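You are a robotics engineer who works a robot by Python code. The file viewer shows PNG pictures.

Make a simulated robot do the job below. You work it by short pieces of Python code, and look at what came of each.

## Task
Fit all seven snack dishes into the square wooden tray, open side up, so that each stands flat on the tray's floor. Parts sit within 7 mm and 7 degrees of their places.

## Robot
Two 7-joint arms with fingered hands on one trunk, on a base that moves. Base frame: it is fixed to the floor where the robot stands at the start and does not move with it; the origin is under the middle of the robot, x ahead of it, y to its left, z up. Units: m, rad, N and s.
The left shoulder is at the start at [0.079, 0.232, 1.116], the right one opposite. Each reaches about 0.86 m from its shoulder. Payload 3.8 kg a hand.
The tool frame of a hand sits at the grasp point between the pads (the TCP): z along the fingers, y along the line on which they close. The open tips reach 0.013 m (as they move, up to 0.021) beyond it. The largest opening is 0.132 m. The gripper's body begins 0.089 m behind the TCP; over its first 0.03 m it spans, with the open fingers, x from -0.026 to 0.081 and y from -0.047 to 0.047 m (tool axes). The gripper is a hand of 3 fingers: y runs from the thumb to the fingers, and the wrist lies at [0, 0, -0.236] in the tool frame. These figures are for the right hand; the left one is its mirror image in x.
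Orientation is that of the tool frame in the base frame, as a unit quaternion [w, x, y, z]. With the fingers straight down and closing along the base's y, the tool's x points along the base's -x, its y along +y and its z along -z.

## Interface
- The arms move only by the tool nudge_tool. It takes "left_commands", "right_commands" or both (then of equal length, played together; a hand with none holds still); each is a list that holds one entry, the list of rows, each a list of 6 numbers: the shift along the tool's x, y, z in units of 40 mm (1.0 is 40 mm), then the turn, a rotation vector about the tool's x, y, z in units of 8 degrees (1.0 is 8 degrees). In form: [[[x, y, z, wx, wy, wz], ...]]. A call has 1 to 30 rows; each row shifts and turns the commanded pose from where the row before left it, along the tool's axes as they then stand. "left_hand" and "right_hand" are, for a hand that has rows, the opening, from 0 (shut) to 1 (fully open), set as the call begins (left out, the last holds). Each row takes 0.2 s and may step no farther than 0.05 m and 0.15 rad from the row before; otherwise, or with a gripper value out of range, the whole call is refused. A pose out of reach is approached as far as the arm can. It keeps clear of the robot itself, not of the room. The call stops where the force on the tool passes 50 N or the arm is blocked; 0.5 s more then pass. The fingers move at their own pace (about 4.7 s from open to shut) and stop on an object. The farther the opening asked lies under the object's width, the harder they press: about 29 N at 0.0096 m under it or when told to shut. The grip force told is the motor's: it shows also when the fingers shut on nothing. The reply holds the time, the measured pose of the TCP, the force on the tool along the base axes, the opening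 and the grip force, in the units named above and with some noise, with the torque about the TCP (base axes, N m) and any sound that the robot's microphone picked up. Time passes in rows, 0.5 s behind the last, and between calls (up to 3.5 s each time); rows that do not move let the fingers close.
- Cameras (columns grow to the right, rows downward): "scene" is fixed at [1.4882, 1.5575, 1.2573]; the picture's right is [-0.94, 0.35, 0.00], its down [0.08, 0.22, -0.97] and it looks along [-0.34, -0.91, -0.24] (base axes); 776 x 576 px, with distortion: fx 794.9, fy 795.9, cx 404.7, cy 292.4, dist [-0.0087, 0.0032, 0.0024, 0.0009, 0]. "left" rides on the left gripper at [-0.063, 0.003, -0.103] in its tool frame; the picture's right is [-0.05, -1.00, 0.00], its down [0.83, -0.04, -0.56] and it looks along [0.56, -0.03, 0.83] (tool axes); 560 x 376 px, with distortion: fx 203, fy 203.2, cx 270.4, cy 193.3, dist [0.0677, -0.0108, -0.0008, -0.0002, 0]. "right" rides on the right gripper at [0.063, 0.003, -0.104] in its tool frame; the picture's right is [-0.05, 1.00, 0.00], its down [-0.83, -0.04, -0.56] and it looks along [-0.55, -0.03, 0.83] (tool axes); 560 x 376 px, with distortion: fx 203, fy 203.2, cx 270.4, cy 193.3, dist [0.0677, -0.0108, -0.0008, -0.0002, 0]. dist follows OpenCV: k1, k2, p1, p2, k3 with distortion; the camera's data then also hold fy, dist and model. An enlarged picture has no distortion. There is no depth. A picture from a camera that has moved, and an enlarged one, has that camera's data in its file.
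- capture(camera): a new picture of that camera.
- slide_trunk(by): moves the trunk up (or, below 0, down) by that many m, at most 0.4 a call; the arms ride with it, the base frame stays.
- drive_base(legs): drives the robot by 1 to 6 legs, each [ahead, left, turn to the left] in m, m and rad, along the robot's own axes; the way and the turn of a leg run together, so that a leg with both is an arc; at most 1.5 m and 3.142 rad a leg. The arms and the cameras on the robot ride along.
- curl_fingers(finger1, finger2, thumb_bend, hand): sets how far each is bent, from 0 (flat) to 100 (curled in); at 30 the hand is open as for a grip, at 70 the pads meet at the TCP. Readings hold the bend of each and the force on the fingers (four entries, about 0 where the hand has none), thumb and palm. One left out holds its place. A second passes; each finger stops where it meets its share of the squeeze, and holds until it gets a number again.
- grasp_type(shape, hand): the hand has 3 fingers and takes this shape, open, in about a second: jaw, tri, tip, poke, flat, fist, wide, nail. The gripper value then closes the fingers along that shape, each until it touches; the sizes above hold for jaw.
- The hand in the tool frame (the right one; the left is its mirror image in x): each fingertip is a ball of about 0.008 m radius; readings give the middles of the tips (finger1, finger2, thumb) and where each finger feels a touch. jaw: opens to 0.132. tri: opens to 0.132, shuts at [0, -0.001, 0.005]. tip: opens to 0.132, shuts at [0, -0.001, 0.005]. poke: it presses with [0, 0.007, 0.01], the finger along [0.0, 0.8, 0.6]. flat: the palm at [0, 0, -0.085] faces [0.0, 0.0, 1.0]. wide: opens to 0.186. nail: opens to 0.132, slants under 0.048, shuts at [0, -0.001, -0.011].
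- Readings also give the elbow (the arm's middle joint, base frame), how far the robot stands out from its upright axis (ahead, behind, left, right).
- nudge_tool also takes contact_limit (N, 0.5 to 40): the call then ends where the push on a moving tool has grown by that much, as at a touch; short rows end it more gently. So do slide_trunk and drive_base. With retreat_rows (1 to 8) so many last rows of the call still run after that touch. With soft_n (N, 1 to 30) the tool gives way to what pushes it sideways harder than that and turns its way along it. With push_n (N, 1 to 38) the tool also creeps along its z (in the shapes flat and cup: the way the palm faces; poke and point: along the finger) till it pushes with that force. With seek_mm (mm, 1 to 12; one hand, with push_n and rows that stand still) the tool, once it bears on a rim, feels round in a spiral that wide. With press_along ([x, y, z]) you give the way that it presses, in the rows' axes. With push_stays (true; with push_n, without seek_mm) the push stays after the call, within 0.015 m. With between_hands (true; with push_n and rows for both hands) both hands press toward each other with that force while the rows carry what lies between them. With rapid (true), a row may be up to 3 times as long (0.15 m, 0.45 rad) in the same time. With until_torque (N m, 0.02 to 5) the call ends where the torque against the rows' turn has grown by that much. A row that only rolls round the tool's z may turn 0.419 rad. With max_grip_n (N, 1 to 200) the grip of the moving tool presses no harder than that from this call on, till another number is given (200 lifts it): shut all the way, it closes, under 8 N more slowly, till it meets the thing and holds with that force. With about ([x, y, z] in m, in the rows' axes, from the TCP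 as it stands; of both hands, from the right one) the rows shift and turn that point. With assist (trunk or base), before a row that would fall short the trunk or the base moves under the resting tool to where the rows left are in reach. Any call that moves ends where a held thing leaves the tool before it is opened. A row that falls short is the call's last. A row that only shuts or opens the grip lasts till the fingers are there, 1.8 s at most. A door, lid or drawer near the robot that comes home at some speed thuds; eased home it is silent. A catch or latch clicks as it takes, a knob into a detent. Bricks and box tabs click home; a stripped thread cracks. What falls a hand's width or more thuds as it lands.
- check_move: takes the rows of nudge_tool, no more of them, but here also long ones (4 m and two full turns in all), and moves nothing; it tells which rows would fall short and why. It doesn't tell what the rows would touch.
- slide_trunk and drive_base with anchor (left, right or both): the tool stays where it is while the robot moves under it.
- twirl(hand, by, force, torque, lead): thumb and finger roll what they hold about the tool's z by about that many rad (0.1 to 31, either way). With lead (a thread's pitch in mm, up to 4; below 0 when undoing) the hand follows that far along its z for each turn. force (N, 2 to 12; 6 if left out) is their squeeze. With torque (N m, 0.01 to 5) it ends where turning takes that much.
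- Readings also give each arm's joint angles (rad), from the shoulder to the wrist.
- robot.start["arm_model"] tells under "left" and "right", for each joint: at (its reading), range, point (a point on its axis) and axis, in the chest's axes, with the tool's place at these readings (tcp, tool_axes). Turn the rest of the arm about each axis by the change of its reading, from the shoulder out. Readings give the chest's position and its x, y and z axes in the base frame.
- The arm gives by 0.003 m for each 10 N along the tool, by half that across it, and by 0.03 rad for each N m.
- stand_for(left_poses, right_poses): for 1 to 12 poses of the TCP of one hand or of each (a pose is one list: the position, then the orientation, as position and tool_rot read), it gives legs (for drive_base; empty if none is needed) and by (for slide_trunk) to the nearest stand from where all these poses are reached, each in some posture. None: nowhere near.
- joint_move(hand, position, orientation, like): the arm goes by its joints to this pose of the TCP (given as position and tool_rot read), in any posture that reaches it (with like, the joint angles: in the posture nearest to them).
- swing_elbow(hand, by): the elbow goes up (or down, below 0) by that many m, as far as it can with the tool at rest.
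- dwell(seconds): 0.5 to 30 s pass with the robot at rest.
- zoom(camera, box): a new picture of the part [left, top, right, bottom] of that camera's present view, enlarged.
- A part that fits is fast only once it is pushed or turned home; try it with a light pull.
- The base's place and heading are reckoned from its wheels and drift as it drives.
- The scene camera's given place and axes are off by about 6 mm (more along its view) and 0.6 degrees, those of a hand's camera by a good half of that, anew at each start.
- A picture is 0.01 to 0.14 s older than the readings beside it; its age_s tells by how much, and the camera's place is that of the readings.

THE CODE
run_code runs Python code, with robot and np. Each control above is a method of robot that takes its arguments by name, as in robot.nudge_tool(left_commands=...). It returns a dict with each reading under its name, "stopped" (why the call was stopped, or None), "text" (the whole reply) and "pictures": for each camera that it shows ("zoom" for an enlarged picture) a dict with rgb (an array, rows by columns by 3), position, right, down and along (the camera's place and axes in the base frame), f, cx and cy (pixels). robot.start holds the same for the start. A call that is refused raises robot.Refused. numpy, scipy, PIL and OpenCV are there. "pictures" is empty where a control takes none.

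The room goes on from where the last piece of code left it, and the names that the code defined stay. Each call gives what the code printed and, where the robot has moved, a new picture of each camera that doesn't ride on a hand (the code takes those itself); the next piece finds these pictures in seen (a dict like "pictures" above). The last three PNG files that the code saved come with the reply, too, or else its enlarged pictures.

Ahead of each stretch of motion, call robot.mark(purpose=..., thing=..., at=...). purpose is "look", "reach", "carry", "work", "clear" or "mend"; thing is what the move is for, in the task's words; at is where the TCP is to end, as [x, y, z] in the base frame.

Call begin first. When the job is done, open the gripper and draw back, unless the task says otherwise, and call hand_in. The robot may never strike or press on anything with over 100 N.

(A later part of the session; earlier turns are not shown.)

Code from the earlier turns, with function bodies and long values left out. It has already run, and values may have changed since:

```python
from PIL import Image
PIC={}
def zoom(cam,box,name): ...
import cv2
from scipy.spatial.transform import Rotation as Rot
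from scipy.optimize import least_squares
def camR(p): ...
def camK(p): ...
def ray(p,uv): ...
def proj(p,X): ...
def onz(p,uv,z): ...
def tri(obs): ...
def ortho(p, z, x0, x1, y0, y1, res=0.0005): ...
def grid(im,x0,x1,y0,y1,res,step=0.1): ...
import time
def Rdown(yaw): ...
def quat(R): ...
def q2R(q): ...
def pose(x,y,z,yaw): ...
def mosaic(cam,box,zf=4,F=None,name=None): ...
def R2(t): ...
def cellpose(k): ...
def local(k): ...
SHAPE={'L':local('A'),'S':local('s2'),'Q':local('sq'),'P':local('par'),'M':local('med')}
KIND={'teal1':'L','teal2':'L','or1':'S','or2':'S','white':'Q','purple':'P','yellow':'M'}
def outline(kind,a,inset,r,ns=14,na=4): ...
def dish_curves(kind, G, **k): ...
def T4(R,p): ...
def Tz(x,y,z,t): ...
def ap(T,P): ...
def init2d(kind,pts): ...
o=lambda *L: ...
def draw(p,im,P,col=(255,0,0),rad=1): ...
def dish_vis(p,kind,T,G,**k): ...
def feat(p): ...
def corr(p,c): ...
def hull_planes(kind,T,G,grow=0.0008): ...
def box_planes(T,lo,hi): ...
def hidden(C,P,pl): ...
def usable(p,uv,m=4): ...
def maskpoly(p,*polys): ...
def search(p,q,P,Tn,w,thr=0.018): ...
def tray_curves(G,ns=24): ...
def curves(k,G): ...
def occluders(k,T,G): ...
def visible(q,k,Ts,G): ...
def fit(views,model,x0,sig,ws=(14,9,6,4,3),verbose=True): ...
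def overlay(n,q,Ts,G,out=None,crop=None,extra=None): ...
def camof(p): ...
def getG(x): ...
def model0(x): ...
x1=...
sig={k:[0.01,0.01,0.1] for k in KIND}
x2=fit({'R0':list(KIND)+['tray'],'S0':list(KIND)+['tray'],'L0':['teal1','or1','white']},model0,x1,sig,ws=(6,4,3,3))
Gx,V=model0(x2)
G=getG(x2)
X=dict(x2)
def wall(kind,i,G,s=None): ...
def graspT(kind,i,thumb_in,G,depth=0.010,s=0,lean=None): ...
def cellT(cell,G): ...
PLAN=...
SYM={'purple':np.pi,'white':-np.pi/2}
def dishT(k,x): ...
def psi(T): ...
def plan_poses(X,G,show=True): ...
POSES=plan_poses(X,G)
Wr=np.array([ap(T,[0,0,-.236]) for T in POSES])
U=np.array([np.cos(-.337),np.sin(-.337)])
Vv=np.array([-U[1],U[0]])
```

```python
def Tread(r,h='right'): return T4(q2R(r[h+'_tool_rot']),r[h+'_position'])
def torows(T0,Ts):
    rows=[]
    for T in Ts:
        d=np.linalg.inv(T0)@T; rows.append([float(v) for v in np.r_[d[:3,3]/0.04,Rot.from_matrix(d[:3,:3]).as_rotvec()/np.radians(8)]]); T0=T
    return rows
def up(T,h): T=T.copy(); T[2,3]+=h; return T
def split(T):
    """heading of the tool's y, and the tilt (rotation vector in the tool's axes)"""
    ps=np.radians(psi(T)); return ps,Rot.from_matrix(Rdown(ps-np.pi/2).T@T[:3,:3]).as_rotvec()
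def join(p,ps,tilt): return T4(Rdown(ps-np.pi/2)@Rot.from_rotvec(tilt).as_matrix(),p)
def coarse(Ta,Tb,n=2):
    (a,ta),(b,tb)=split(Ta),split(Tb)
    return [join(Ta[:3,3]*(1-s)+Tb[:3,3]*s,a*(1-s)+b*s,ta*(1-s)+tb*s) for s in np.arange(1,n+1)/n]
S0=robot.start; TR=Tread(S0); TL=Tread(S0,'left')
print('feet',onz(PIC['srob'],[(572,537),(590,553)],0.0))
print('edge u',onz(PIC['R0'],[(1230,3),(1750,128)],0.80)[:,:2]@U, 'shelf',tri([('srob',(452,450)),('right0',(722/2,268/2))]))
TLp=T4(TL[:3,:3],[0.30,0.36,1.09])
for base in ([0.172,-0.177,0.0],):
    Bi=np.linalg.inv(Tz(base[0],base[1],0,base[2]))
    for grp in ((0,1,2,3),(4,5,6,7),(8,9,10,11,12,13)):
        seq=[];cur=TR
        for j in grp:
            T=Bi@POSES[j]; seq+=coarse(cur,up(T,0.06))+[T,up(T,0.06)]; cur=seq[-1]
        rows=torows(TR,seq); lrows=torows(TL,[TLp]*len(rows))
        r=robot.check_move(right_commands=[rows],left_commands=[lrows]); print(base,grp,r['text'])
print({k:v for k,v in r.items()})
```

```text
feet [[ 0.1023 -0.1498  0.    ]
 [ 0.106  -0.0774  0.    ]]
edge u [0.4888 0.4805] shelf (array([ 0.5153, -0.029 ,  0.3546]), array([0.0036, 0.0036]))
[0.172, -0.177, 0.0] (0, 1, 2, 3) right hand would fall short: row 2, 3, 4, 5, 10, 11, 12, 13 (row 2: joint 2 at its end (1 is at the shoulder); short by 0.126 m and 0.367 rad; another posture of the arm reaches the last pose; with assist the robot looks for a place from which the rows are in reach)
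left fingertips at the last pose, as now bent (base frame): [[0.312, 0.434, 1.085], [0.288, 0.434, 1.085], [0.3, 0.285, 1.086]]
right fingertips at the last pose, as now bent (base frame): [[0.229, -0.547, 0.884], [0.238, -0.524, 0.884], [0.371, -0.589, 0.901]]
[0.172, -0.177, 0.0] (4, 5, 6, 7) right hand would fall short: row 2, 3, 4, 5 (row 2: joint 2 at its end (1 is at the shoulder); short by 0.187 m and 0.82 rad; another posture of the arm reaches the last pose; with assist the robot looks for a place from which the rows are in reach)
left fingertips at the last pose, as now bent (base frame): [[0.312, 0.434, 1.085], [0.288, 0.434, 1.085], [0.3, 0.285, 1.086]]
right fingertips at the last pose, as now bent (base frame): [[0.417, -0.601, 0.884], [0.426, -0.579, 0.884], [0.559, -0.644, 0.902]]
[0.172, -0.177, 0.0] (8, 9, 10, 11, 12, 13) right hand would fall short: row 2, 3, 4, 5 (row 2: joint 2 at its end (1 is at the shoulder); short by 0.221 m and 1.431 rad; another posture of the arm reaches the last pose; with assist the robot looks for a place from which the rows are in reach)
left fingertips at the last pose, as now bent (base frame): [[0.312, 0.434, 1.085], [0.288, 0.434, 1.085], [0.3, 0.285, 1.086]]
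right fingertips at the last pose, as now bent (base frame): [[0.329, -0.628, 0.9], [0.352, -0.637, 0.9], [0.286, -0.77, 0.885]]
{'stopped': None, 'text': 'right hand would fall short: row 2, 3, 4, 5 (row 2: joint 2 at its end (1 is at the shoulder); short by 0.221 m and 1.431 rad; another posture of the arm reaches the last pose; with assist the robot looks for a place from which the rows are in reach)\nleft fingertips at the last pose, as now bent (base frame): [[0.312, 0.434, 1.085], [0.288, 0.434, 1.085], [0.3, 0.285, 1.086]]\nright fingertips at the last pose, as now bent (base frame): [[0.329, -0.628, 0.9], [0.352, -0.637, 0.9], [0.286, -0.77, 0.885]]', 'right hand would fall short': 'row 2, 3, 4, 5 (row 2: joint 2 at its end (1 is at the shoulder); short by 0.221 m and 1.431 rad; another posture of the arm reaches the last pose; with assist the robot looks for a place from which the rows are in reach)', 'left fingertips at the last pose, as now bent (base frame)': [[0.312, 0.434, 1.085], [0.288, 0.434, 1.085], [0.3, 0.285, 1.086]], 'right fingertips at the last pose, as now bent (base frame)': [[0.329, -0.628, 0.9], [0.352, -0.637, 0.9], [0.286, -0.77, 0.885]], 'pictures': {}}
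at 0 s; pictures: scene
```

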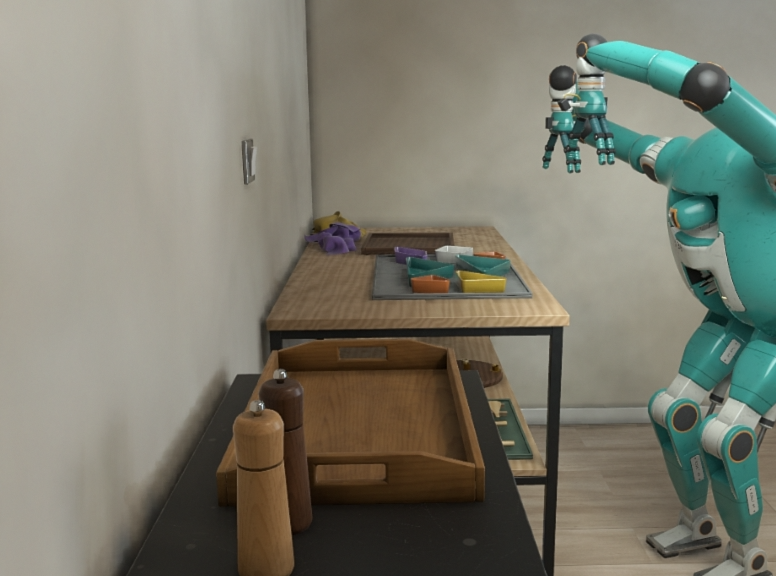

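```python
My=np.diag([1.,-1,1,1]); Mx=np.diag([-1.,1,1,1])
mir=lambda T:My@T@Mx
def test_stand(base,groups=((0,1,2,3),(3,4,5,6,7),(7,8,9,10,11,12,13))):
    Bi=np.linalg.inv(Tz(base[0],base[1],0,base[2]))
    for grp in groups:
        seq=[];cur=mir(TL)
        for j in grp:
            T=Bi@POSES[j]; seq+=coarse(cur,up(T,0.06))+[T,up(T,0.06)]; cur=seq[-1]
        try:
            r=robot.check_move(left_commands=[torows(TL,[mir(T) for T in seq])]); print(base,grp,r['text'].split('\n')[0])
        except robot.Refused as e: print(e)
test_stand([0.172,-0.177,0.0]); test_stand([0.185,-0.17,-0.15])
AM=S0['arm_model']['right']
def fk(q,A=AM):
    T=np.eye(4); pts=[]
    for i in range(7):
        a=np.array(A['axis'][i]); a=a/np.linalg.norm(a); p=np.array(A['point'][i]); pts.append(ap(T,p))
        R=Rot.from_rotvec(a*(q[i]-A['at'][i])).as_matrix(); T=T@T4(R,p-R@p)
    return T@T4(np.array(A['tool_axes']).T,A['tcp']),np.array(pts)
def chestT(r): return T4(np.array(r['chest axes']).T,r['chest position'])
lo,hi=np.array(AM['range']).T
def ik(T,q0,C,ez=None):
    def f(q):
        F,p=fk(q); F=C@F
        return np.r_[F[:3,3]-T[:3,3],0.3*Rot.from_matrix(F[:3,:3].T@T[:3,:3]).as_rotvec(),0.002*(q-q0),0 if ez is None else 0.1*(ap(C,p[3])[2]-ez)]
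    s=least_squares(f,np.clip(q0,lo+.01,hi-.01),bounds=(lo,hi)); return s.x,np.linalg.norm(s.fun[:6]),ap(C,fk(s.x)[1][3])
C=Tz(0.172,-0.177,0,0)@chestT(S0); q=np.array(S0['left_joint angles'])
for T in POSES:
    q[6]=np.radians(250-psi(T)); q,e,el=ik(up(T,0.03),q,C,1.2); print(q.round(2),round(e,4),el)
```

```text
[0.172, -0.177, 0.0] (0, 1, 2, 3) every row is in reach
[0.172, -0.177, 0.0] (3, 4, 5, 6, 7) every row is in reach
row 25 goes too far
[0.185, -0.17, -0.15] (0, 1, 2, 3) left hand would fall short: row 10, 11, 12, 13 (row 10: joint 3, 7 at its end (1 is at the shoulder); short by 0.07 m and 0.838 rad; another posture of the arm reaches the last pose; with assist the robot looks for a place from which the rows are in reach)
[0.185, -0.17, -0.15] (3, 4, 5, 6, 7) every row is in reach
row 26 goes too far
[ 2.22  0.82 -2.    1.21 -0.94  1.25  0.97] 0.0 [ 0.5554 -0.4917  1.1958]
[ 2.25  1.7  -2.11  1.68 -1.37  1.27 -0.87] 0.0 [ 0.371  -0.6991  1.2001]
[ 2.18  1.06 -1.77  1.95 -1.26  1.23 -1.81] 0.0 [ 0.5259 -0.5615  1.2006]
[ 1.84  2.35 -1.79  2.05 -1.43  1.11  0.43] 0.0 [ 0.1676 -0.7101  1.199 ]
[ 2.23  0.69 -1.72  1.79 -1.43  1.14  1.01] 0.0 [ 0.563  -0.4468  1.1993]
[ 2.22  1.68 -2.41  1.03 -0.99  1.12  0.73] 0.0001 [ 0.3752 -0.7     1.1911]
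[ 2.2   1.6  -2.    1.87 -1.36  1.08  0.17] 0.0 [ 0.4017 -0.6839  1.2024]
[ 2.25  1.72 -2.29  1.27 -1.11  1.09  0.19] 0.0001 [ 0.3648 -0.703   1.1953]
[ 2.29  0.5  -2.1   1.03 -0.74  1.12 -1.12] 0.0001 [ 0.5651 -0.3889  1.1967]
[ 2.5   1.87 -2.53  1.3  -1.08  1.14 -0.73] 0.0001 [ 0.3179 -0.7175  1.1913]
[ 2.39  1.97 -2.16  2.35 -1.53  1.16  0.01] 0.0001 [ 0.2925 -0.7235  1.185 ]
[ 1.83  2.06 -1.9   1.33 -1.06  1.16 -0.89] 0.0001 [ 0.2597 -0.7256  1.1873]
[ 2.14  1.33 -1.74  2.39 -1.43  1.3   0.69] 0.0 [ 0.473  -0.6318  1.1999]
[ 1.69  2.07 -1.85  1.25 -0.94  1.24  1.32] 0.0001 [ 0.2545 -0.7245  1.1919]
at 0 s; pictures: scene
```

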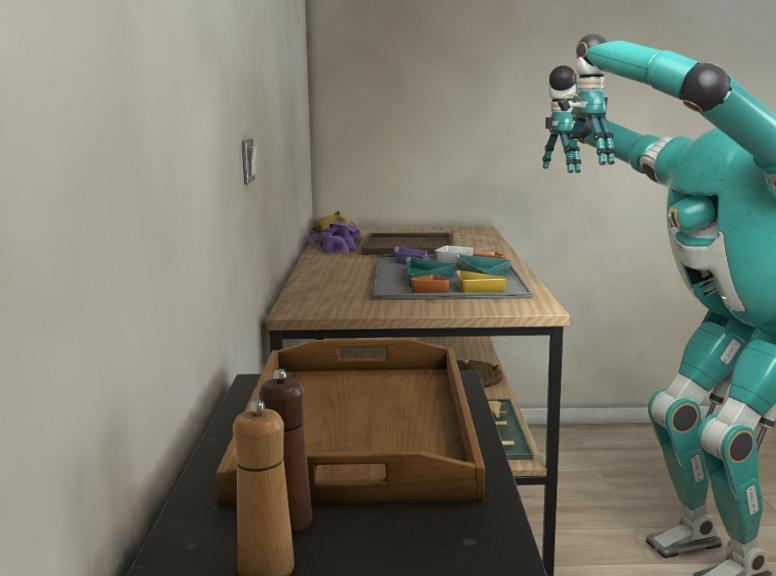

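```python
test_stand([0.172,-0.177,0.0],((7,8,9,10),(10,11,12,13)))
LAST=[S0]
def show(r,h='right'):
    LAST[0]=r; T=Tread(r,h); ps,tl=split(T)
    print('t',r['time'],'stopped:',r['stopped'],'| p',T[:3,3],'psi %.2f'%np.degrees(ps),'tilt',np.degrees(tl[:2]).round(2),'| F',r[h+'_wrist_force'],'M',r[h+'_ft_torque'],'| w',r[h+'_width'],'grip',r[h+'_gripper_force'],r[h+'_finger forces'],'| q',r[h+'_joint angles'],'chest',r['chest position'])
    ex={k:v for k,v in r.items() if k not in S0}
    if ex: print('   ',ex)
    return r
```

```text
[0.172, -0.177, 0.0] (7, 8, 9, 10) every row is in reach
[0.172, -0.177, 0.0] (10, 11, 12, 13) every row is in reach
at 0 s; pictures: scene
```

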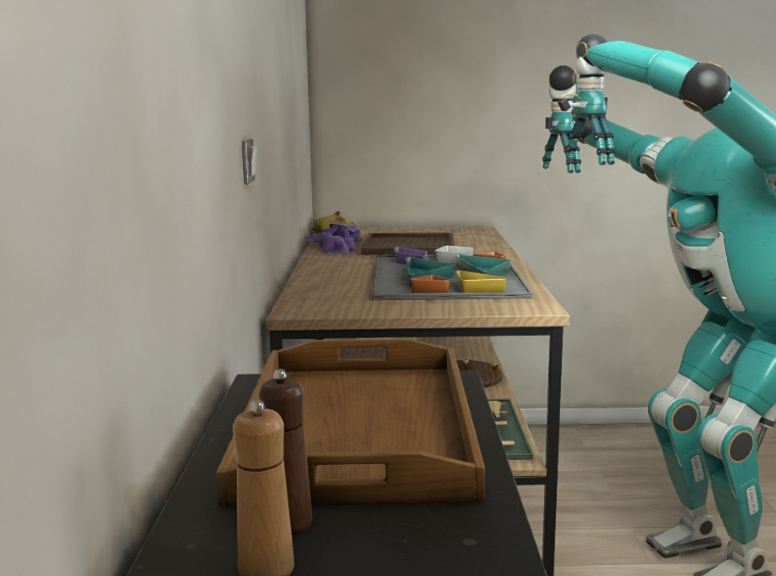

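```python
robot.mark(purpose='reach',thing='large teal snack dish',at=[0.463,-0.558,1.075])
r=show(robot.drive_base(legs=[[0.172,-0.177,0.0]])); print(r['text'])
```

```text
t 2.5 stopped: None | p [ 0.4636 -0.5602  1.0754] psi 90.11 tilt [0. 0.] | F [0.6, 0.1, 0.2] M [0.01, 0.0, 0.05] | w 0.132 grip 0.1 [0.1, 0.1, 0.0, 0.0, 0.0, 0.0] | q [-0.229, 1.768, 1.325, 2.115, -1.012, 2.011, 2.372] chest [0.2064, -0.177, 1.099]
time: 2.5
left_position: [0.6112, -0.201, 1.1282]
left_tool_rot: [0.0, -0.001, 1.0, 0.0]
left_wrist_force: [-0.1, 0.3, -0.9]
left_ft_torque: [-0.05, 0.03, -0.02]
left_width: 0.1315
left_gripper_force: 0.0
left_shape: jaw
left_bend: [30.0, 30.0, 30.0]
left_finger forces: [0.1, 0.0, 0.1, 0.0, 0.0, 0.0]
left_fingertips: [[-0.0114, 0.0745, 0.0046], [0.013, 0.0753, 0.0045], [0.0002, -0.0749, 0.0041]]
left_joint angles: [2.457, 0.686, -1.262, 1.435, -1.08, 1.812, -0.192]
left_elbow: [0.5315, 0.0763, 1.278]
right_position: [0.4636, -0.5602, 1.0754]
right_tool_rot: [0.0, -0.001, 1.0, 0.0]
right_wrist_force: [0.6, 0.1, 0.2]
right_ft_torque: [0.01, 0.0, 0.05]
right_width: 0.132
right_gripper_force: 0.1
right_shape: jaw
right_bend: [30.0, 30.0, 30.0]
right_finger forces: [0.1, 0.1, 0.0, 0.0, 0.0, 0.0]
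right_fingertips: [[0.0125, 0.0728, 0.0049], [-0.0114, 0.0746, 0.0052], [0.0, -0.0743, 0.0036]]
right_joint angles: [-0.229, 1.768, 1.325, 2.115, -1.012, 2.011, 2.372]
right_elbow: [0.2626, -0.7318, 1.1688]
trunk travel left (down, up): [-0.397, 0.084]
robot x, y, heading: [0.1717, -0.1765, 0.0]
stands out: [0.526, 0.28, 0.314, 0.625]
chest position: [0.2064, -0.177, 1.099]
chest axes: [[0.9122, 0.001, -0.4097], [-0.001, 1.0, 0.0003], [0.4097, 0.0001, 0.9122]]
at 3 s; pictures: scene
```

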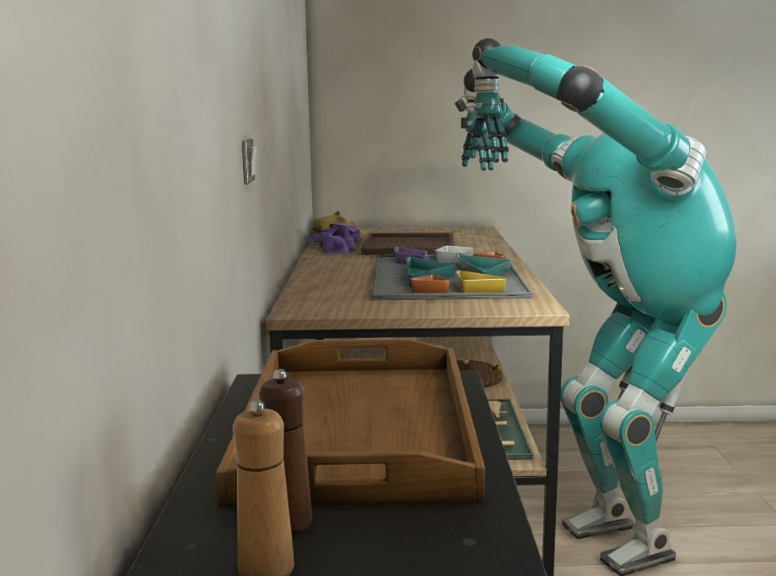

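```python
def snap(name,box=(0,0,560,345),zf=3,cam='right'):
    p=mosaic(cam,list(box),zf,name=name); p['read']=LAST[0]; return p
snap('R1'); snap('L1',cam='left',box=(140,0,560,260))
z=robot.zoom(camera='right',box=[0,0,100,66]); print({k:v for k,v in z.items() if k!='pictures'})
def camT(p): return T4(camR(p).T,p['position'])
print(np.linalg.inv(Tread(LAST[0]))@camT(PIC['R1'])); print(np.linalg.inv(Tread(S0))@camT(PIC['R0']))
def smooth(s): return s*s*(3-2*s)
def sample(fn,step=0.04,turn=0.14,ease=2,nmin=1):
    """poses along fn(0..1), evenly paced within the row limits, eased at both ends"""
    S=np.linspace(0,1,241); Ts=[fn(s) for s in S]
    c=np.r_[0,np.cumsum([max(np.linalg.norm(b[:3,3]-a[:3,3])/step,Rot.from_matrix(a[:3,:3].T@b[:3,:3]).magnitude()/turn,1e-9) for a,b in zip(Ts,Ts[1:])])]
    n=nmin
    while True:
        i=np.arange(n); v=np.minimum(1,np.minimum(i+1,n-i)/(ease+1.))
        if v.sum()>=c[-1]: break
        n+=1
    return [fn(s) for s in np.interp(np.cumsum(v)/v.sum()*c[-1],c,S)]
def line(Ta,Tb):
    (a,ta),(b,tb)=split(Ta),split(Tb)
    return lambda s:join(Ta[:3,3]*(1-s)+Tb[:3,3]*s,a*(1-s)+b*s,ta*(1-s)+tb*s)
r=LAST[0]; TL=Tread(r,'left'); TR=Tread(r)
Lp=sample(line(TL,T4(TL[:3,:3],[0.53,0.17,1.0])),step=0.03)
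Rp=sample(line(TR,join([0.50,-0.55,1.03],np.radians(95),np.zeros(3))),nmin=len(Lp))
print(len(Lp),len(Rp),robot.check_move(left_commands=[torows(TL,Lp)],right_commands=[torows(TR,Rp)])['text'])
```

```text
{'stopped': None, 'text': '5.97 times; it has an f, cx and cy of its own', '5.97 times; it has an f, cx and cy of its own': ''}
[[-0.0535 -0.8306 -0.5543  0.0621]
 [ 0.9986 -0.0445 -0.0299  0.0048]
 [ 0.0002 -0.5551  0.8318 -0.1027]
 [ 0.      0.      0.      1.    ]]
[[-0.054  -0.8305 -0.5543  0.0619]
 [ 0.9985 -0.0446 -0.0302  0.0055]
 [ 0.0004 -0.5552  0.8317 -0.1051]
 [ 0.      0.      0.      1.    ]]
16 16 every row is in reach
left fingertips at the last pose, as now bent (base frame): [[0.543, 0.244, 0.993], [0.519, 0.244, 0.993], [0.531, 0.095, 0.994]]
right fingertips at the last pose, as now bent (base frame): [[0.482, -0.476, 1.026], [0.506, -0.474, 1.026], [0.507, -0.624, 1.027]]
at 3 s; pictures: scene, R1.png, L1.png
```

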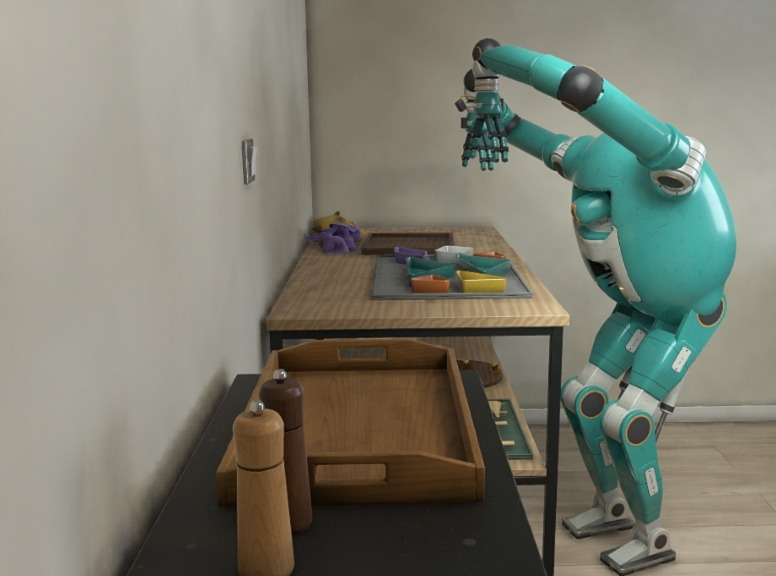

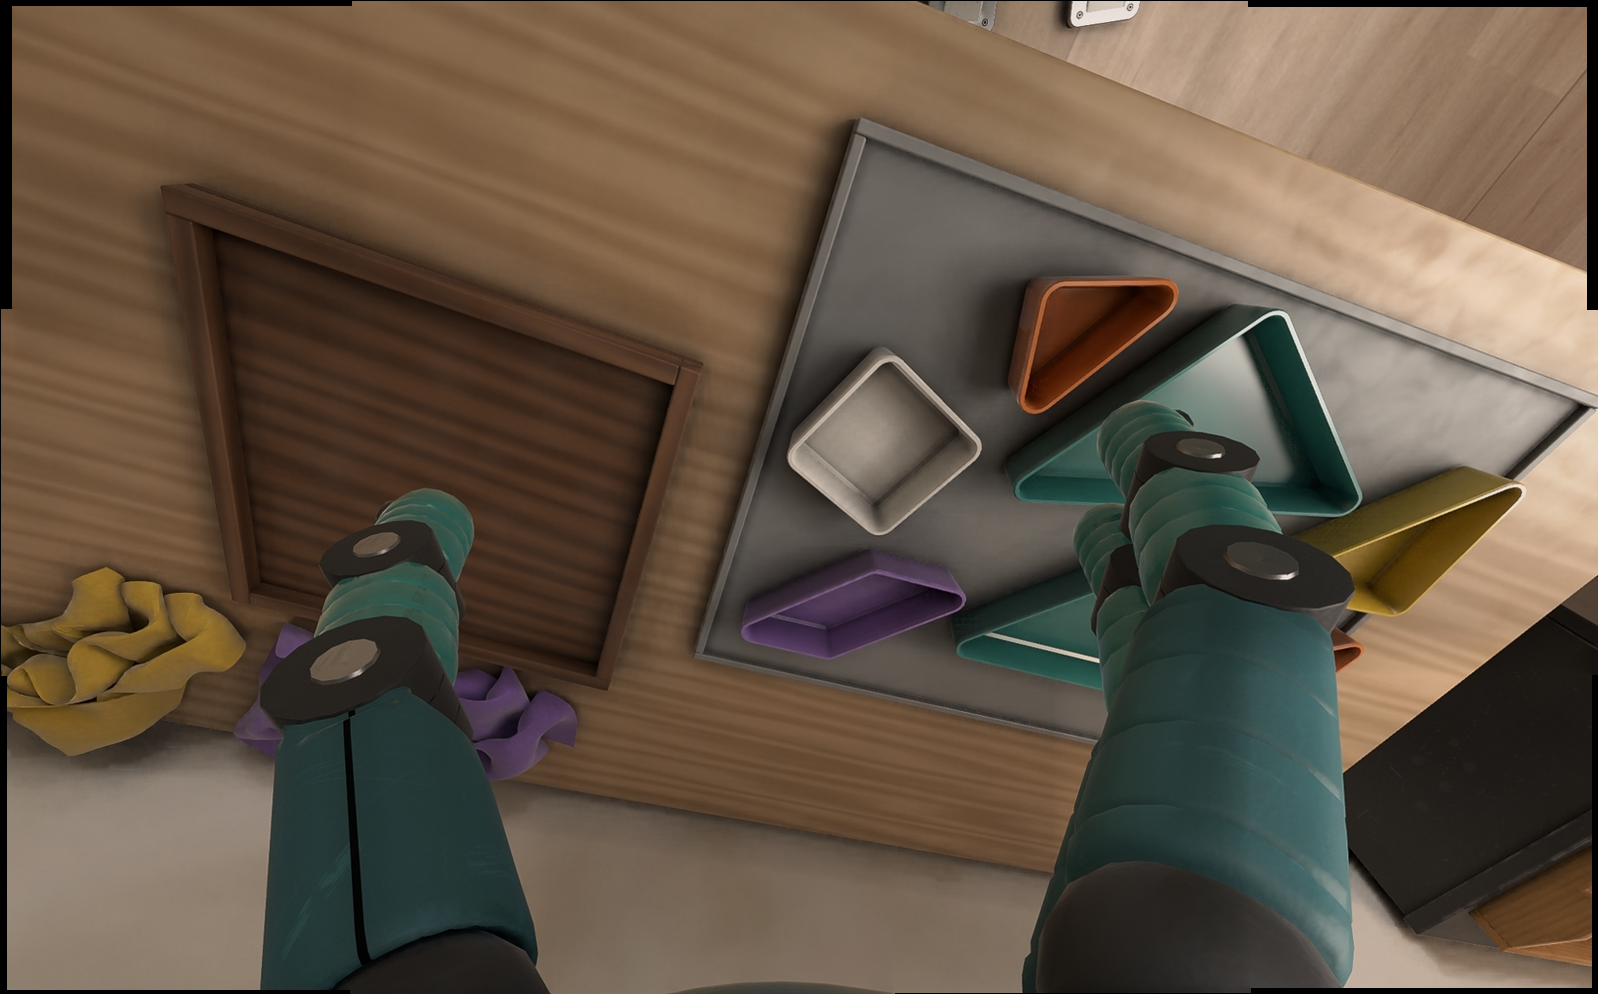

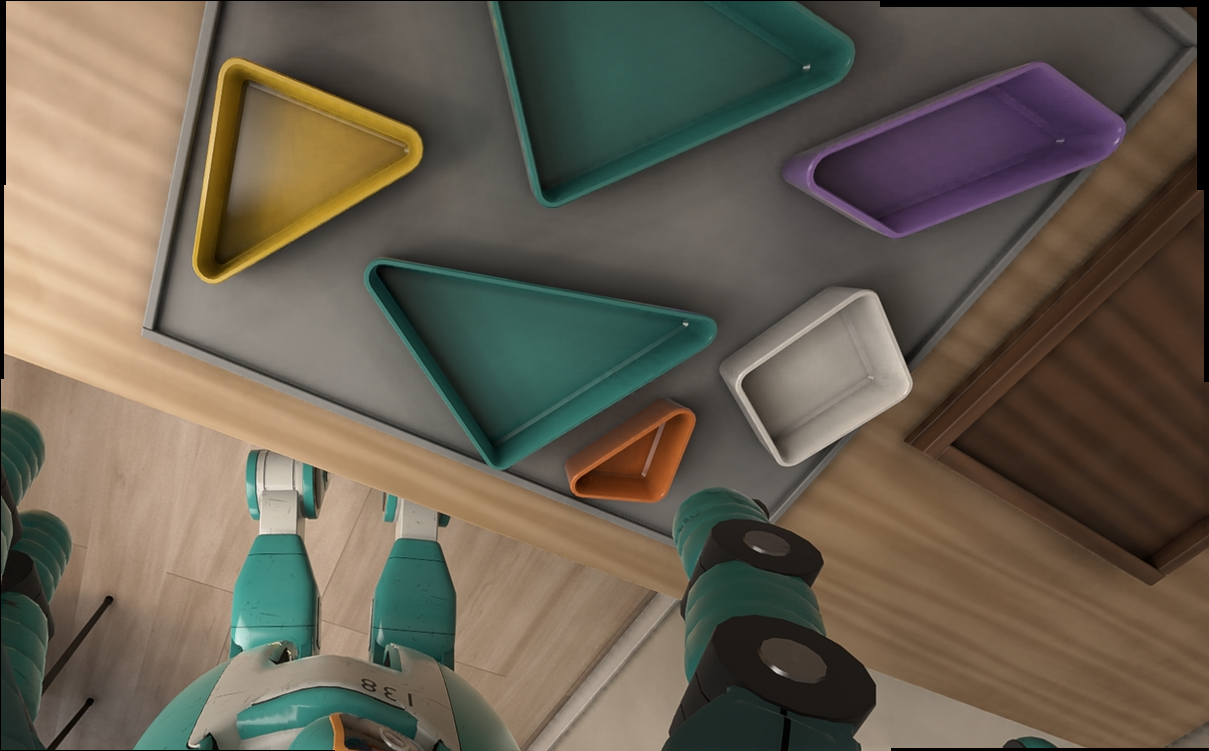

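```python
robot.mark(purpose='reach',thing='large teal snack dish',at=[0.50,-0.55,1.03])
r=show(robot.nudge_tool(left_commands=[torows(TL,Lp)],right_commands=[torows(TR,Rp)],right_hand=0.23))
print(r['right_fingertips'],r['left_position'],r['left_elbow'],list(r['pictures']))
snap('R2')
print(PIC['R1']['position'],PIC['R2']['position']); print(np.linalg.inv(Tread(LAST[0]))@camT(PIC['R2']))
u=proj(seen['scene'],[r['right_position']])[0]; zoom('scene',[u[0]-60,u[1]-80,u[0]+70,u[1]+17],'sh')
```

```text
t 6.2 stopped: None | p [ 0.4994 -0.5499  1.0298] psi 94.81 tilt [0.11 0.  ] | F [-0.4, 0.7, 0.4] M [0.0, 0.0, 0.01] | w 0.0303 grip 0.1 [0.0, 0.1, 0.0, 0.0, 0.0, 0.0] | q [-0.288, 1.82, 1.187, 2.122, -1.115, 1.824, 2.246] chest [0.206, -0.1779, 1.0977]
    {"left joints allow a turn about the tool's z of": [2.094, -3.665], "right joints allow a turn about the tool's z of": [0.698, -5.236]}
[[0.012, 0.023, 0.0048], [-0.011, 0.023, 0.005], [-0.0001, -0.0246, 0.0044]] [0.5294, 0.1702, 0.999] [0.3025, 0.3602, 1.2019] []
[ 0.4015 -0.5555  1.1781] [ 0.4371 -0.5514  1.1341]
[[-0.0517 -0.8309 -0.5541  0.0622]
 [ 0.9987 -0.043  -0.0288  0.0035]
 [ 0.0001 -0.5549  0.8319 -0.1043]
 [ 0.      0.      0.      1.    ]]
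sh {'position': array([1.4882, 1.5575, 1.2573]), 'right': array([-0.937 ,  0.3494,  0.    ]), 'down': array([ 0.0826,  0.2214, -0.9717]), 'along': array([-0.3395, -0.9104, -0.2363]), 'f': 4719.7, 'cx': -31.2, 'cy': 1145.3, 'age_s': 0.045} (577, 776, 3)
at 6 s; pictures: scene, R2.png, sh.png
```

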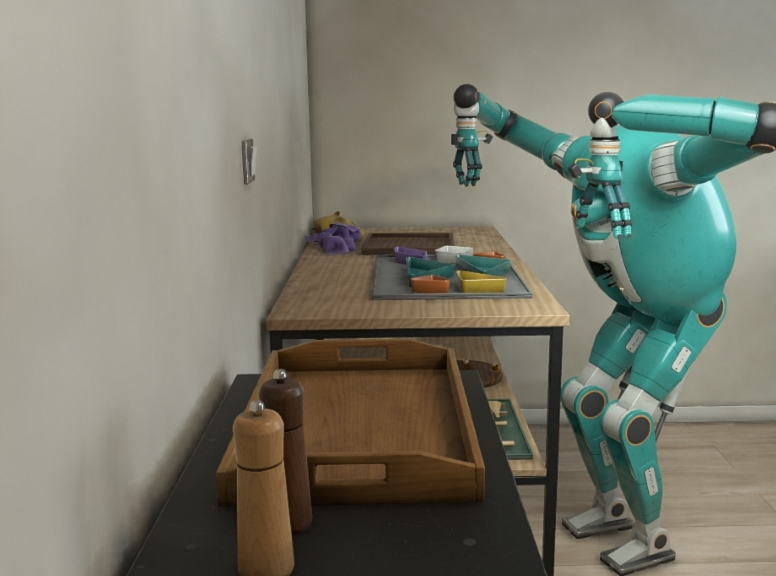

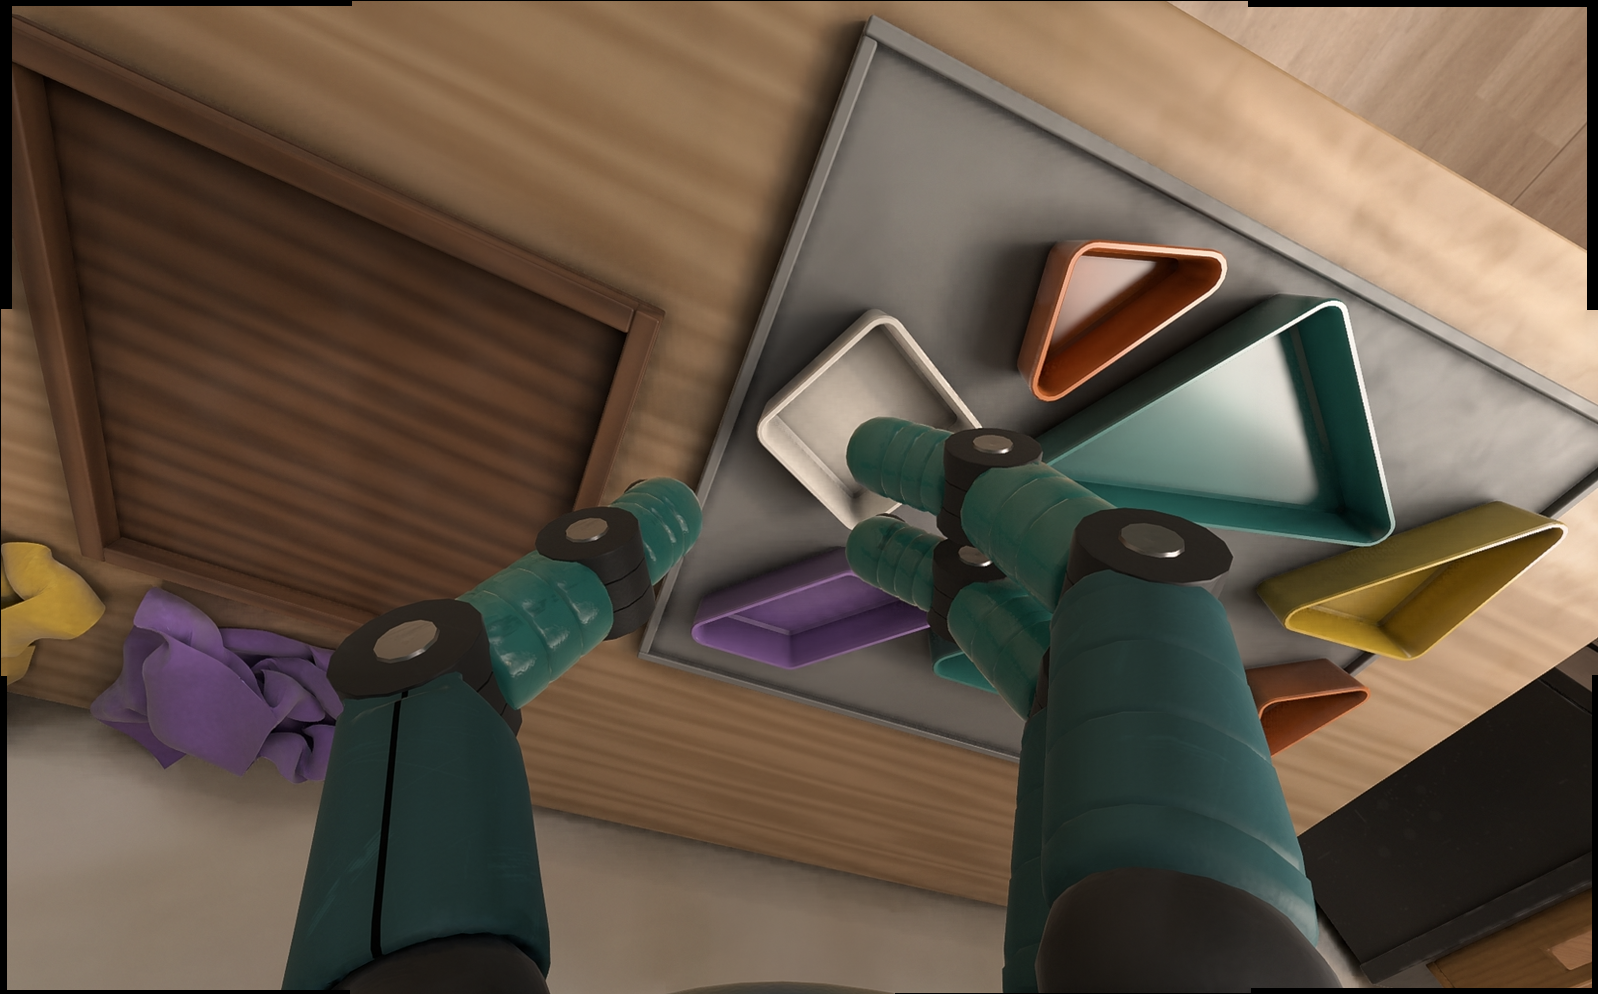

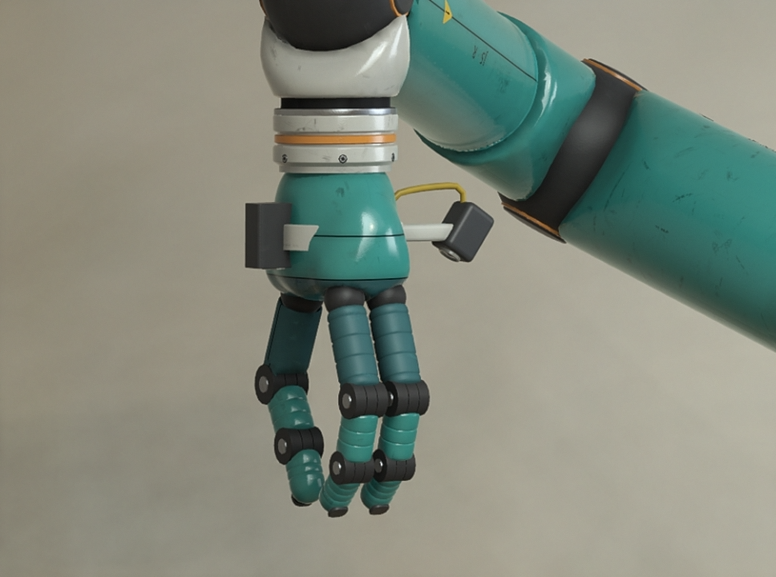

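```python
M_OPEN=[[(430,480),(482,520),(468,670),(545,950),(560,994),(255,994),(268,735),(252,690),(310,630),(312,550),(380,495)],[(1145,392),(1200,410),(1265,450),(1290,530),(1360,590),(1345,630),(1360,994),(1015,994),(1095,700),(1065,540),(1100,495),(1090,420)]]
M_30=[[(670,470),(710,510),(655,620),(530,710),(555,994),(275,994),(320,660),(400,595),(460,590),(530,530),(590,498),(630,475)],[(880,410),(1040,425),(1110,502),(1210,515),(1240,570),(1320,920),(1345,994),(1000,994),(1015,720),(925,635),(838,565),(852,510),(838,450)]]
maskpoly(PIC['R1'],*M_OPEN); maskpoly(PIC['R2'],*M_30)
maskpoly(PIC['L1'],[(715,480),(775,500),(830,560),(885,751),(675,751),(665,530)])
_dc=dish_curves
def kindG(kind,G):
    if kind=='S' and 'rS' in G: G=dict(G); G['rb']=G['rb']+G['rS']-G['r']; G['r']=G['rS']
    return G
def dish_curves(kind,G,**k): return _dc(kind,kindG(kind,G),**k)
c=onz(PIC['R1'],[(161,187),(702,367),(609,689),(231,601)],0.8188); print(c,c.mean(0),np.linalg.norm(c-np.roll(c,1,0),axis=1),[np.degrees(np.arctan2(*(c[i]-c[i-1])[1::-1]))%90-90 for i in range(4)])
X['tray']=np.r_[c.mean(0),np.radians(-21.5)]; X['GrS']=np.array(0.010); X['b0']=np.zeros(3); X['Gth']=np.array(0.012); X['Gti']=np.array(0.131)
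VIEWS=['R0','S0','L0','R1','L1','R2']
for n in VIEWS: X['v'+n]=np.zeros(6)
def movecam(q,T):
    q=dict(q); q['position']=ap(T,q['position'])
    for k in('right','down','along'): q[k]=T[:3,:3]@q[k]
    return q
def viewcam(n,x):
    q=corr(camof(PIC[n]),x['c'+n[0]]+x.get('v'+n,0))
    return movecam(q,Tz(x['b0'][0],x['b0'][1],0,x['b0'][2])) if (n in('R0','L0') or n[0]=='S') else q
def model1(x):
    Ts={k:dishT(k,x) for k in KIND}; Ts['tray']=Tz(*x['tray'])
    return getG(x),{n:(viewcam(n,x),Ts) for n in VIEWS}
Gx,V=model1(X); overlay('R1',*V['R1'],Gx)
```

```text
[[ 0.4026 -0.8662  0.8188]
 [ 0.5073 -0.6032  0.8188]
 [ 0.7702 -0.7119  0.8188]
 [ 0.6634 -0.976   0.8188]] [ 0.5859 -0.7893  0.8188] [0.2829 0.2831 0.2845 0.2848] [np.float64(-22.82176910422976), np.float64(-21.710386031689538), np.float64(-22.46751311635967), np.float64(-22.027302352800675)]
at 6 s; pictures: ovR1.png
```

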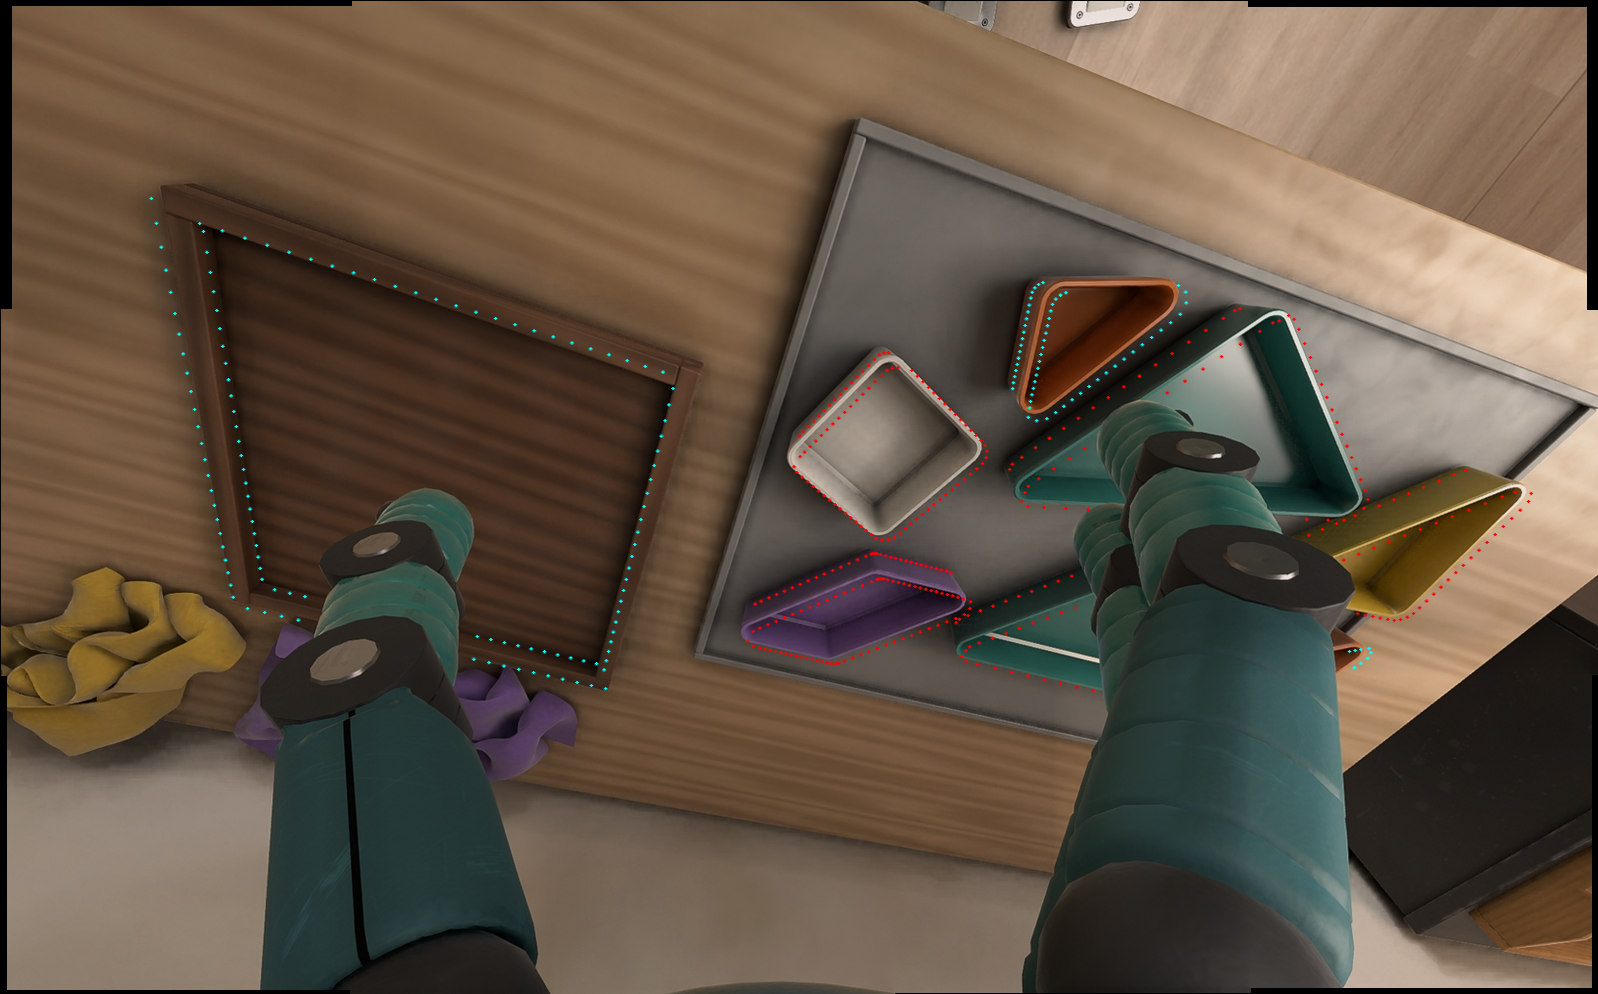

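```python
Y=dict(X); Y['b0']=np.array([-0.003,-0.003,0])
for k in KIND: Y[k]=X[k]+[-0.003,-0.003,0]
Y['tray']=np.r_[c.mean(0),np.radians(-22.25)]; Y['Gto']=np.array(0.1425); Y['Gti']=np.array(0.1305)
ALL=list(KIND)
vs={'R0':ALL,'S0':ALL,'L0':['teal1','or1','white'],'R1':ALL,'R2':ALL,'L1':ALL}
Y=fit(vs,model1,Y,{'v'+n:[.001]*3+[.002]*3 for n in VIEWS},ws=(8,5),verbose=False)
for n in VIEWS: print(n,Y['v'+n])
def refit(vs,model,Y,sig,zero=(),**k):
    """priors of the keys in zero are centred on 0, but the search starts from Y"""
    return fit2(vs,model,Y,sig,zero=zero,**k)
import inspect
def fit(views,model,xs,sig,ws=(14,9,6,4,3),verbose=True,prior=None):
    x0=dict(xs); x0.update(prior or {})
    keys=list(sig); sz=[np.size(x0[k]) for k in keys]; S=np.concatenate([np.broadcast_to(sig[k],np.size(x0[k])) for k in keys]).astype(float)
    def un(z):
        x=dict(xs);i=0
        for k,n in zip(keys,sz): x[k]=x0[k]+(z[i:i+n]*S[i:i+n]).reshape(np.shape(x0[k])); i+=n
        return x
    z=np.concatenate([np.ravel(xs[k]-x0[k]) for k in keys])/S
    for w in ws:
        Gx,V=model(un(z)); M=[]
        for n,ks in views.items():
            q,Ts=V[n]
            for k in ks:
                P,Tn,Yy,ok=visible(q,k,Ts,Gx); i=np.where(ok)[0]
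                if len(i)==0: continue
                uv,nn,g=search(PIC[n],q,P[i],Tn[i],w)
                if g.any(): M.append((n,k,i[g],uv[g],nn[g]))
        cc={}
        def res(z,parts=False):
            Gx,V=model(un(z)); r=[]; gk=tuple(Gx.values())
            for n,k,i,uv,nn in M:
                kk=(KIND.get(k,k),gk)
                if kk not in cc: cc[kk]=curves(k,Gx)[0]
                r.append(((proj(V[n][0],ap(V[n][1][k],cc[kk][i]))-uv)*nn).sum(1))
            if parts: return r
            r=np.concatenate(r); c=max(0.7,w/4)
            return np.r_[np.sign(r)*c*np.sqrt(np.log1p((r/c)**2))/1.5,z]
        sol=least_squares(res,z,max_nfev=10); z=sol.x
    fit.M=M; fit.r=res(z,True)
    if verbose:
        for n in views: print(n,' '.join('%s:%d/%.2f'%(m[1],len(r),np.median(np.abs(r))) for m,r in zip(M,fit.r) if m[0]==n))
    fit.sd={}; sd=np.sqrt(np.diag(np.linalg.inv(sol.jac.T@sol.jac)))*S; i=0
    for k,n in zip(keys,sz): fit.sd[k]=sd[i:i+n]; i+=n
    return un(z)
sig={k:[0.01,0.01,0.1] for k in KIND}; sig.update({'G'+k:0.002 for k in('a','g','r','rS','tap','H','t','rb')})
sig.update(zr=.005,b0=[.005,.005,.01],cR=[.002]*3+[.004]*3,cL=[.002]*3+[.004]*3,cS=[.005,.005,.01]+[.008]*3); sig.update({'v'+n:[.0005]*3+[.001]*3 for n in VIEWS})
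ZP=lambda Y:{k:np.zeros(6) for k in Y if k[0] in 'cv' and np.size(Y[k])==6}
t=time.time(); Y=fit(vs,model1,Y,sig,ws=(4,3,2.5),prior=ZP(Y))
vt={n:['tray'] for n in('R0','S0','R1','R2','L1')}; st={'tray':[.005,.005,.005,.02],'Gti':.003,'Gto':.003,'Gth':.003}
Y=fit(vt,model1,Y,st,ws=(5,3,2.5)); sig.update(st)
Y=fit({n:vs[n]+vt.get(n,[]) for n in vs},model1,Y,sig,ws=(3,2.5),prior=ZP(Y),verbose=False)
for k in Y: print(k,np.round(Y[k],4),fit.sd.get(k))
Gx,V=model1(Y); overlay('R2',*V['R2'],Gx); overlay('S0',*V['S0'],Gx); print(time.time()-t)
```

```text
R0 [-0.     -0.     -0.0001 -0.0001  0.     -0.    ]
S0 [-0.0002  0.0001  0.0001  0.0001  0.0001 -0.0001]
L0 [-0.     -0.0001 -0.      0.0001 -0.0001  0.0003]
R1 [-0.0009  0.0006 -0.0014 -0.0012  0.0035 -0.0025]
L1 [-0.0002  0.0007 -0.0021 -0.0009 -0.0009 -0.0013]
R2 [ 0.0004  0.0008 -0.0008 -0.0004  0.0036 -0.0016]
R0 teal1:86/0.31 teal2:75/0.11 or1:73/0.22 or2:49/0.36 white:104/0.18 purple:101/0.15 yellow:37/0.30
S0 teal1:62/0.37 teal2:43/0.53 or1:53/1.01 or2:66/0.31 white:76/0.26 purple:62/0.14 yellow:88/0.35
L0 teal1:36/0.15 or1:71/0.18 white:22/0.10
R1 teal1:54/0.37 teal2:30/0.32 or1:59/0.14 or2:5/0.09 white:88/0.20 purple:105/0.12 yellow:44/0.56
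R2 teal1:52/0.30 teal2:6/0.60 or1:57/0.19 or2:41/0.23 white:65/0.32 purple:67/0.15 yellow:67/0.69
L1 teal1:38/0.70 teal2:23/0.22 or1:72/0.32 white:78/0.15 purple:60/0.19 yellow:53/0.34
R0 tray:80/0.26
S0 tray:92/0.26
R1 tray:120/0.46
R2 tray:100/0.25
L1 tray:41/2.25
teal1 [ 0.5681 -0.2994  1.4639] [0.0013 0.0013 0.0024]
teal2 [ 0.7275 -0.319   1.2247] [0.0014 0.0014 0.003 ]
or1 [ 0.4977 -0.3895  2.3145] [0.0013 0.0013 0.0035]
or2 [ 0.771  -0.1662  2.6012] [0.0015 0.0016 0.0106]
white [ 0.5601 -0.4957  2.351 ] [0.0013 0.0014 0.0031]
purple [ 0.6878 -0.5138 -1.1331] [0.0014 0.0014 0.0026]
yellow [ 0.6597 -0.1475 -1.0545] [0.0013 0.0015 0.0033]
Ga 0.0647 [0.0003]
Gg 0.0013 [0.0001]
Gr 0.0108 [0.0002]
Gtap 0.0034 [0.0002]
GH 0.0323 [0.0002]
Gt 0.0029 [0.0001]
Grb 0.0073 [0.0003]
Gti 0.1285 [0.0005]
Gto 0.1428 [0.0005]
Gth 0.0104 [0.0002]
Gtb 0.021 None
zr 0.8386 [0.0016]
tray [ 0.5867 -0.7887  0.818  -0.3974] [0.0016 0.0019 0.0016 0.0021]
cR [ 0.0013 -0.0001  0.0004 -0.0022 -0.0004  0.0035] [0.0015 0.0014 0.0014 0.0009 0.0013 0.0016]
cS [ 0.0042  0.0044 -0.0027  0.002   0.0017  0.0083] [0.0038 0.002  0.0066 0.0011 0.002  0.0012]
cL [ 0.002  -0.0002 -0.0014 -0.0016 -0.0011 -0.0008] [0.0014 0.0013 0.0014 0.0017 0.0015 0.0018]
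GrS 0.0108 [0.0002]
b0 [-0.0017 -0.0023 -0.0016] [0.001  0.001  0.0011]
vR0 [-0.0003 -0.0003  0.0005  0.0003 -0.001   0.0004] [0.0005 0.0004 0.0004 0.0007 0.0007 0.0008]
vS0 [ 0.      0.     -0.      0.      0.      0.0001] [0.0005 0.0005 0.0005 0.001  0.001  0.001 ]
vL0 [-0.0002 -0.      0.0001 -0.0002  0.0001 -0.0002] [0.0005 0.0005 0.0005 0.0009 0.0008 0.0009]
vR1 [-0.0002  0.0001 -0.0006 -0.0002 -0.0001 -0.0007] [0.0004 0.0004 0.0003 0.0008 0.0007 0.0007]
vL1 [ 0.0004  0.     -0.0002  0.0001 -0.0002  0.0001] [0.0005 0.0005 0.0005 0.0009 0.0008 0.0009]
vR2 [ 0.0006  0.0001  0.0001 -0.0003  0.001   0.0005] [0.0004 0.0004 0.0003 0.0007 0.0007 0.0007]
8.098800420761108
at 6 s; pictures: ovR2.png, ovS0.png
```

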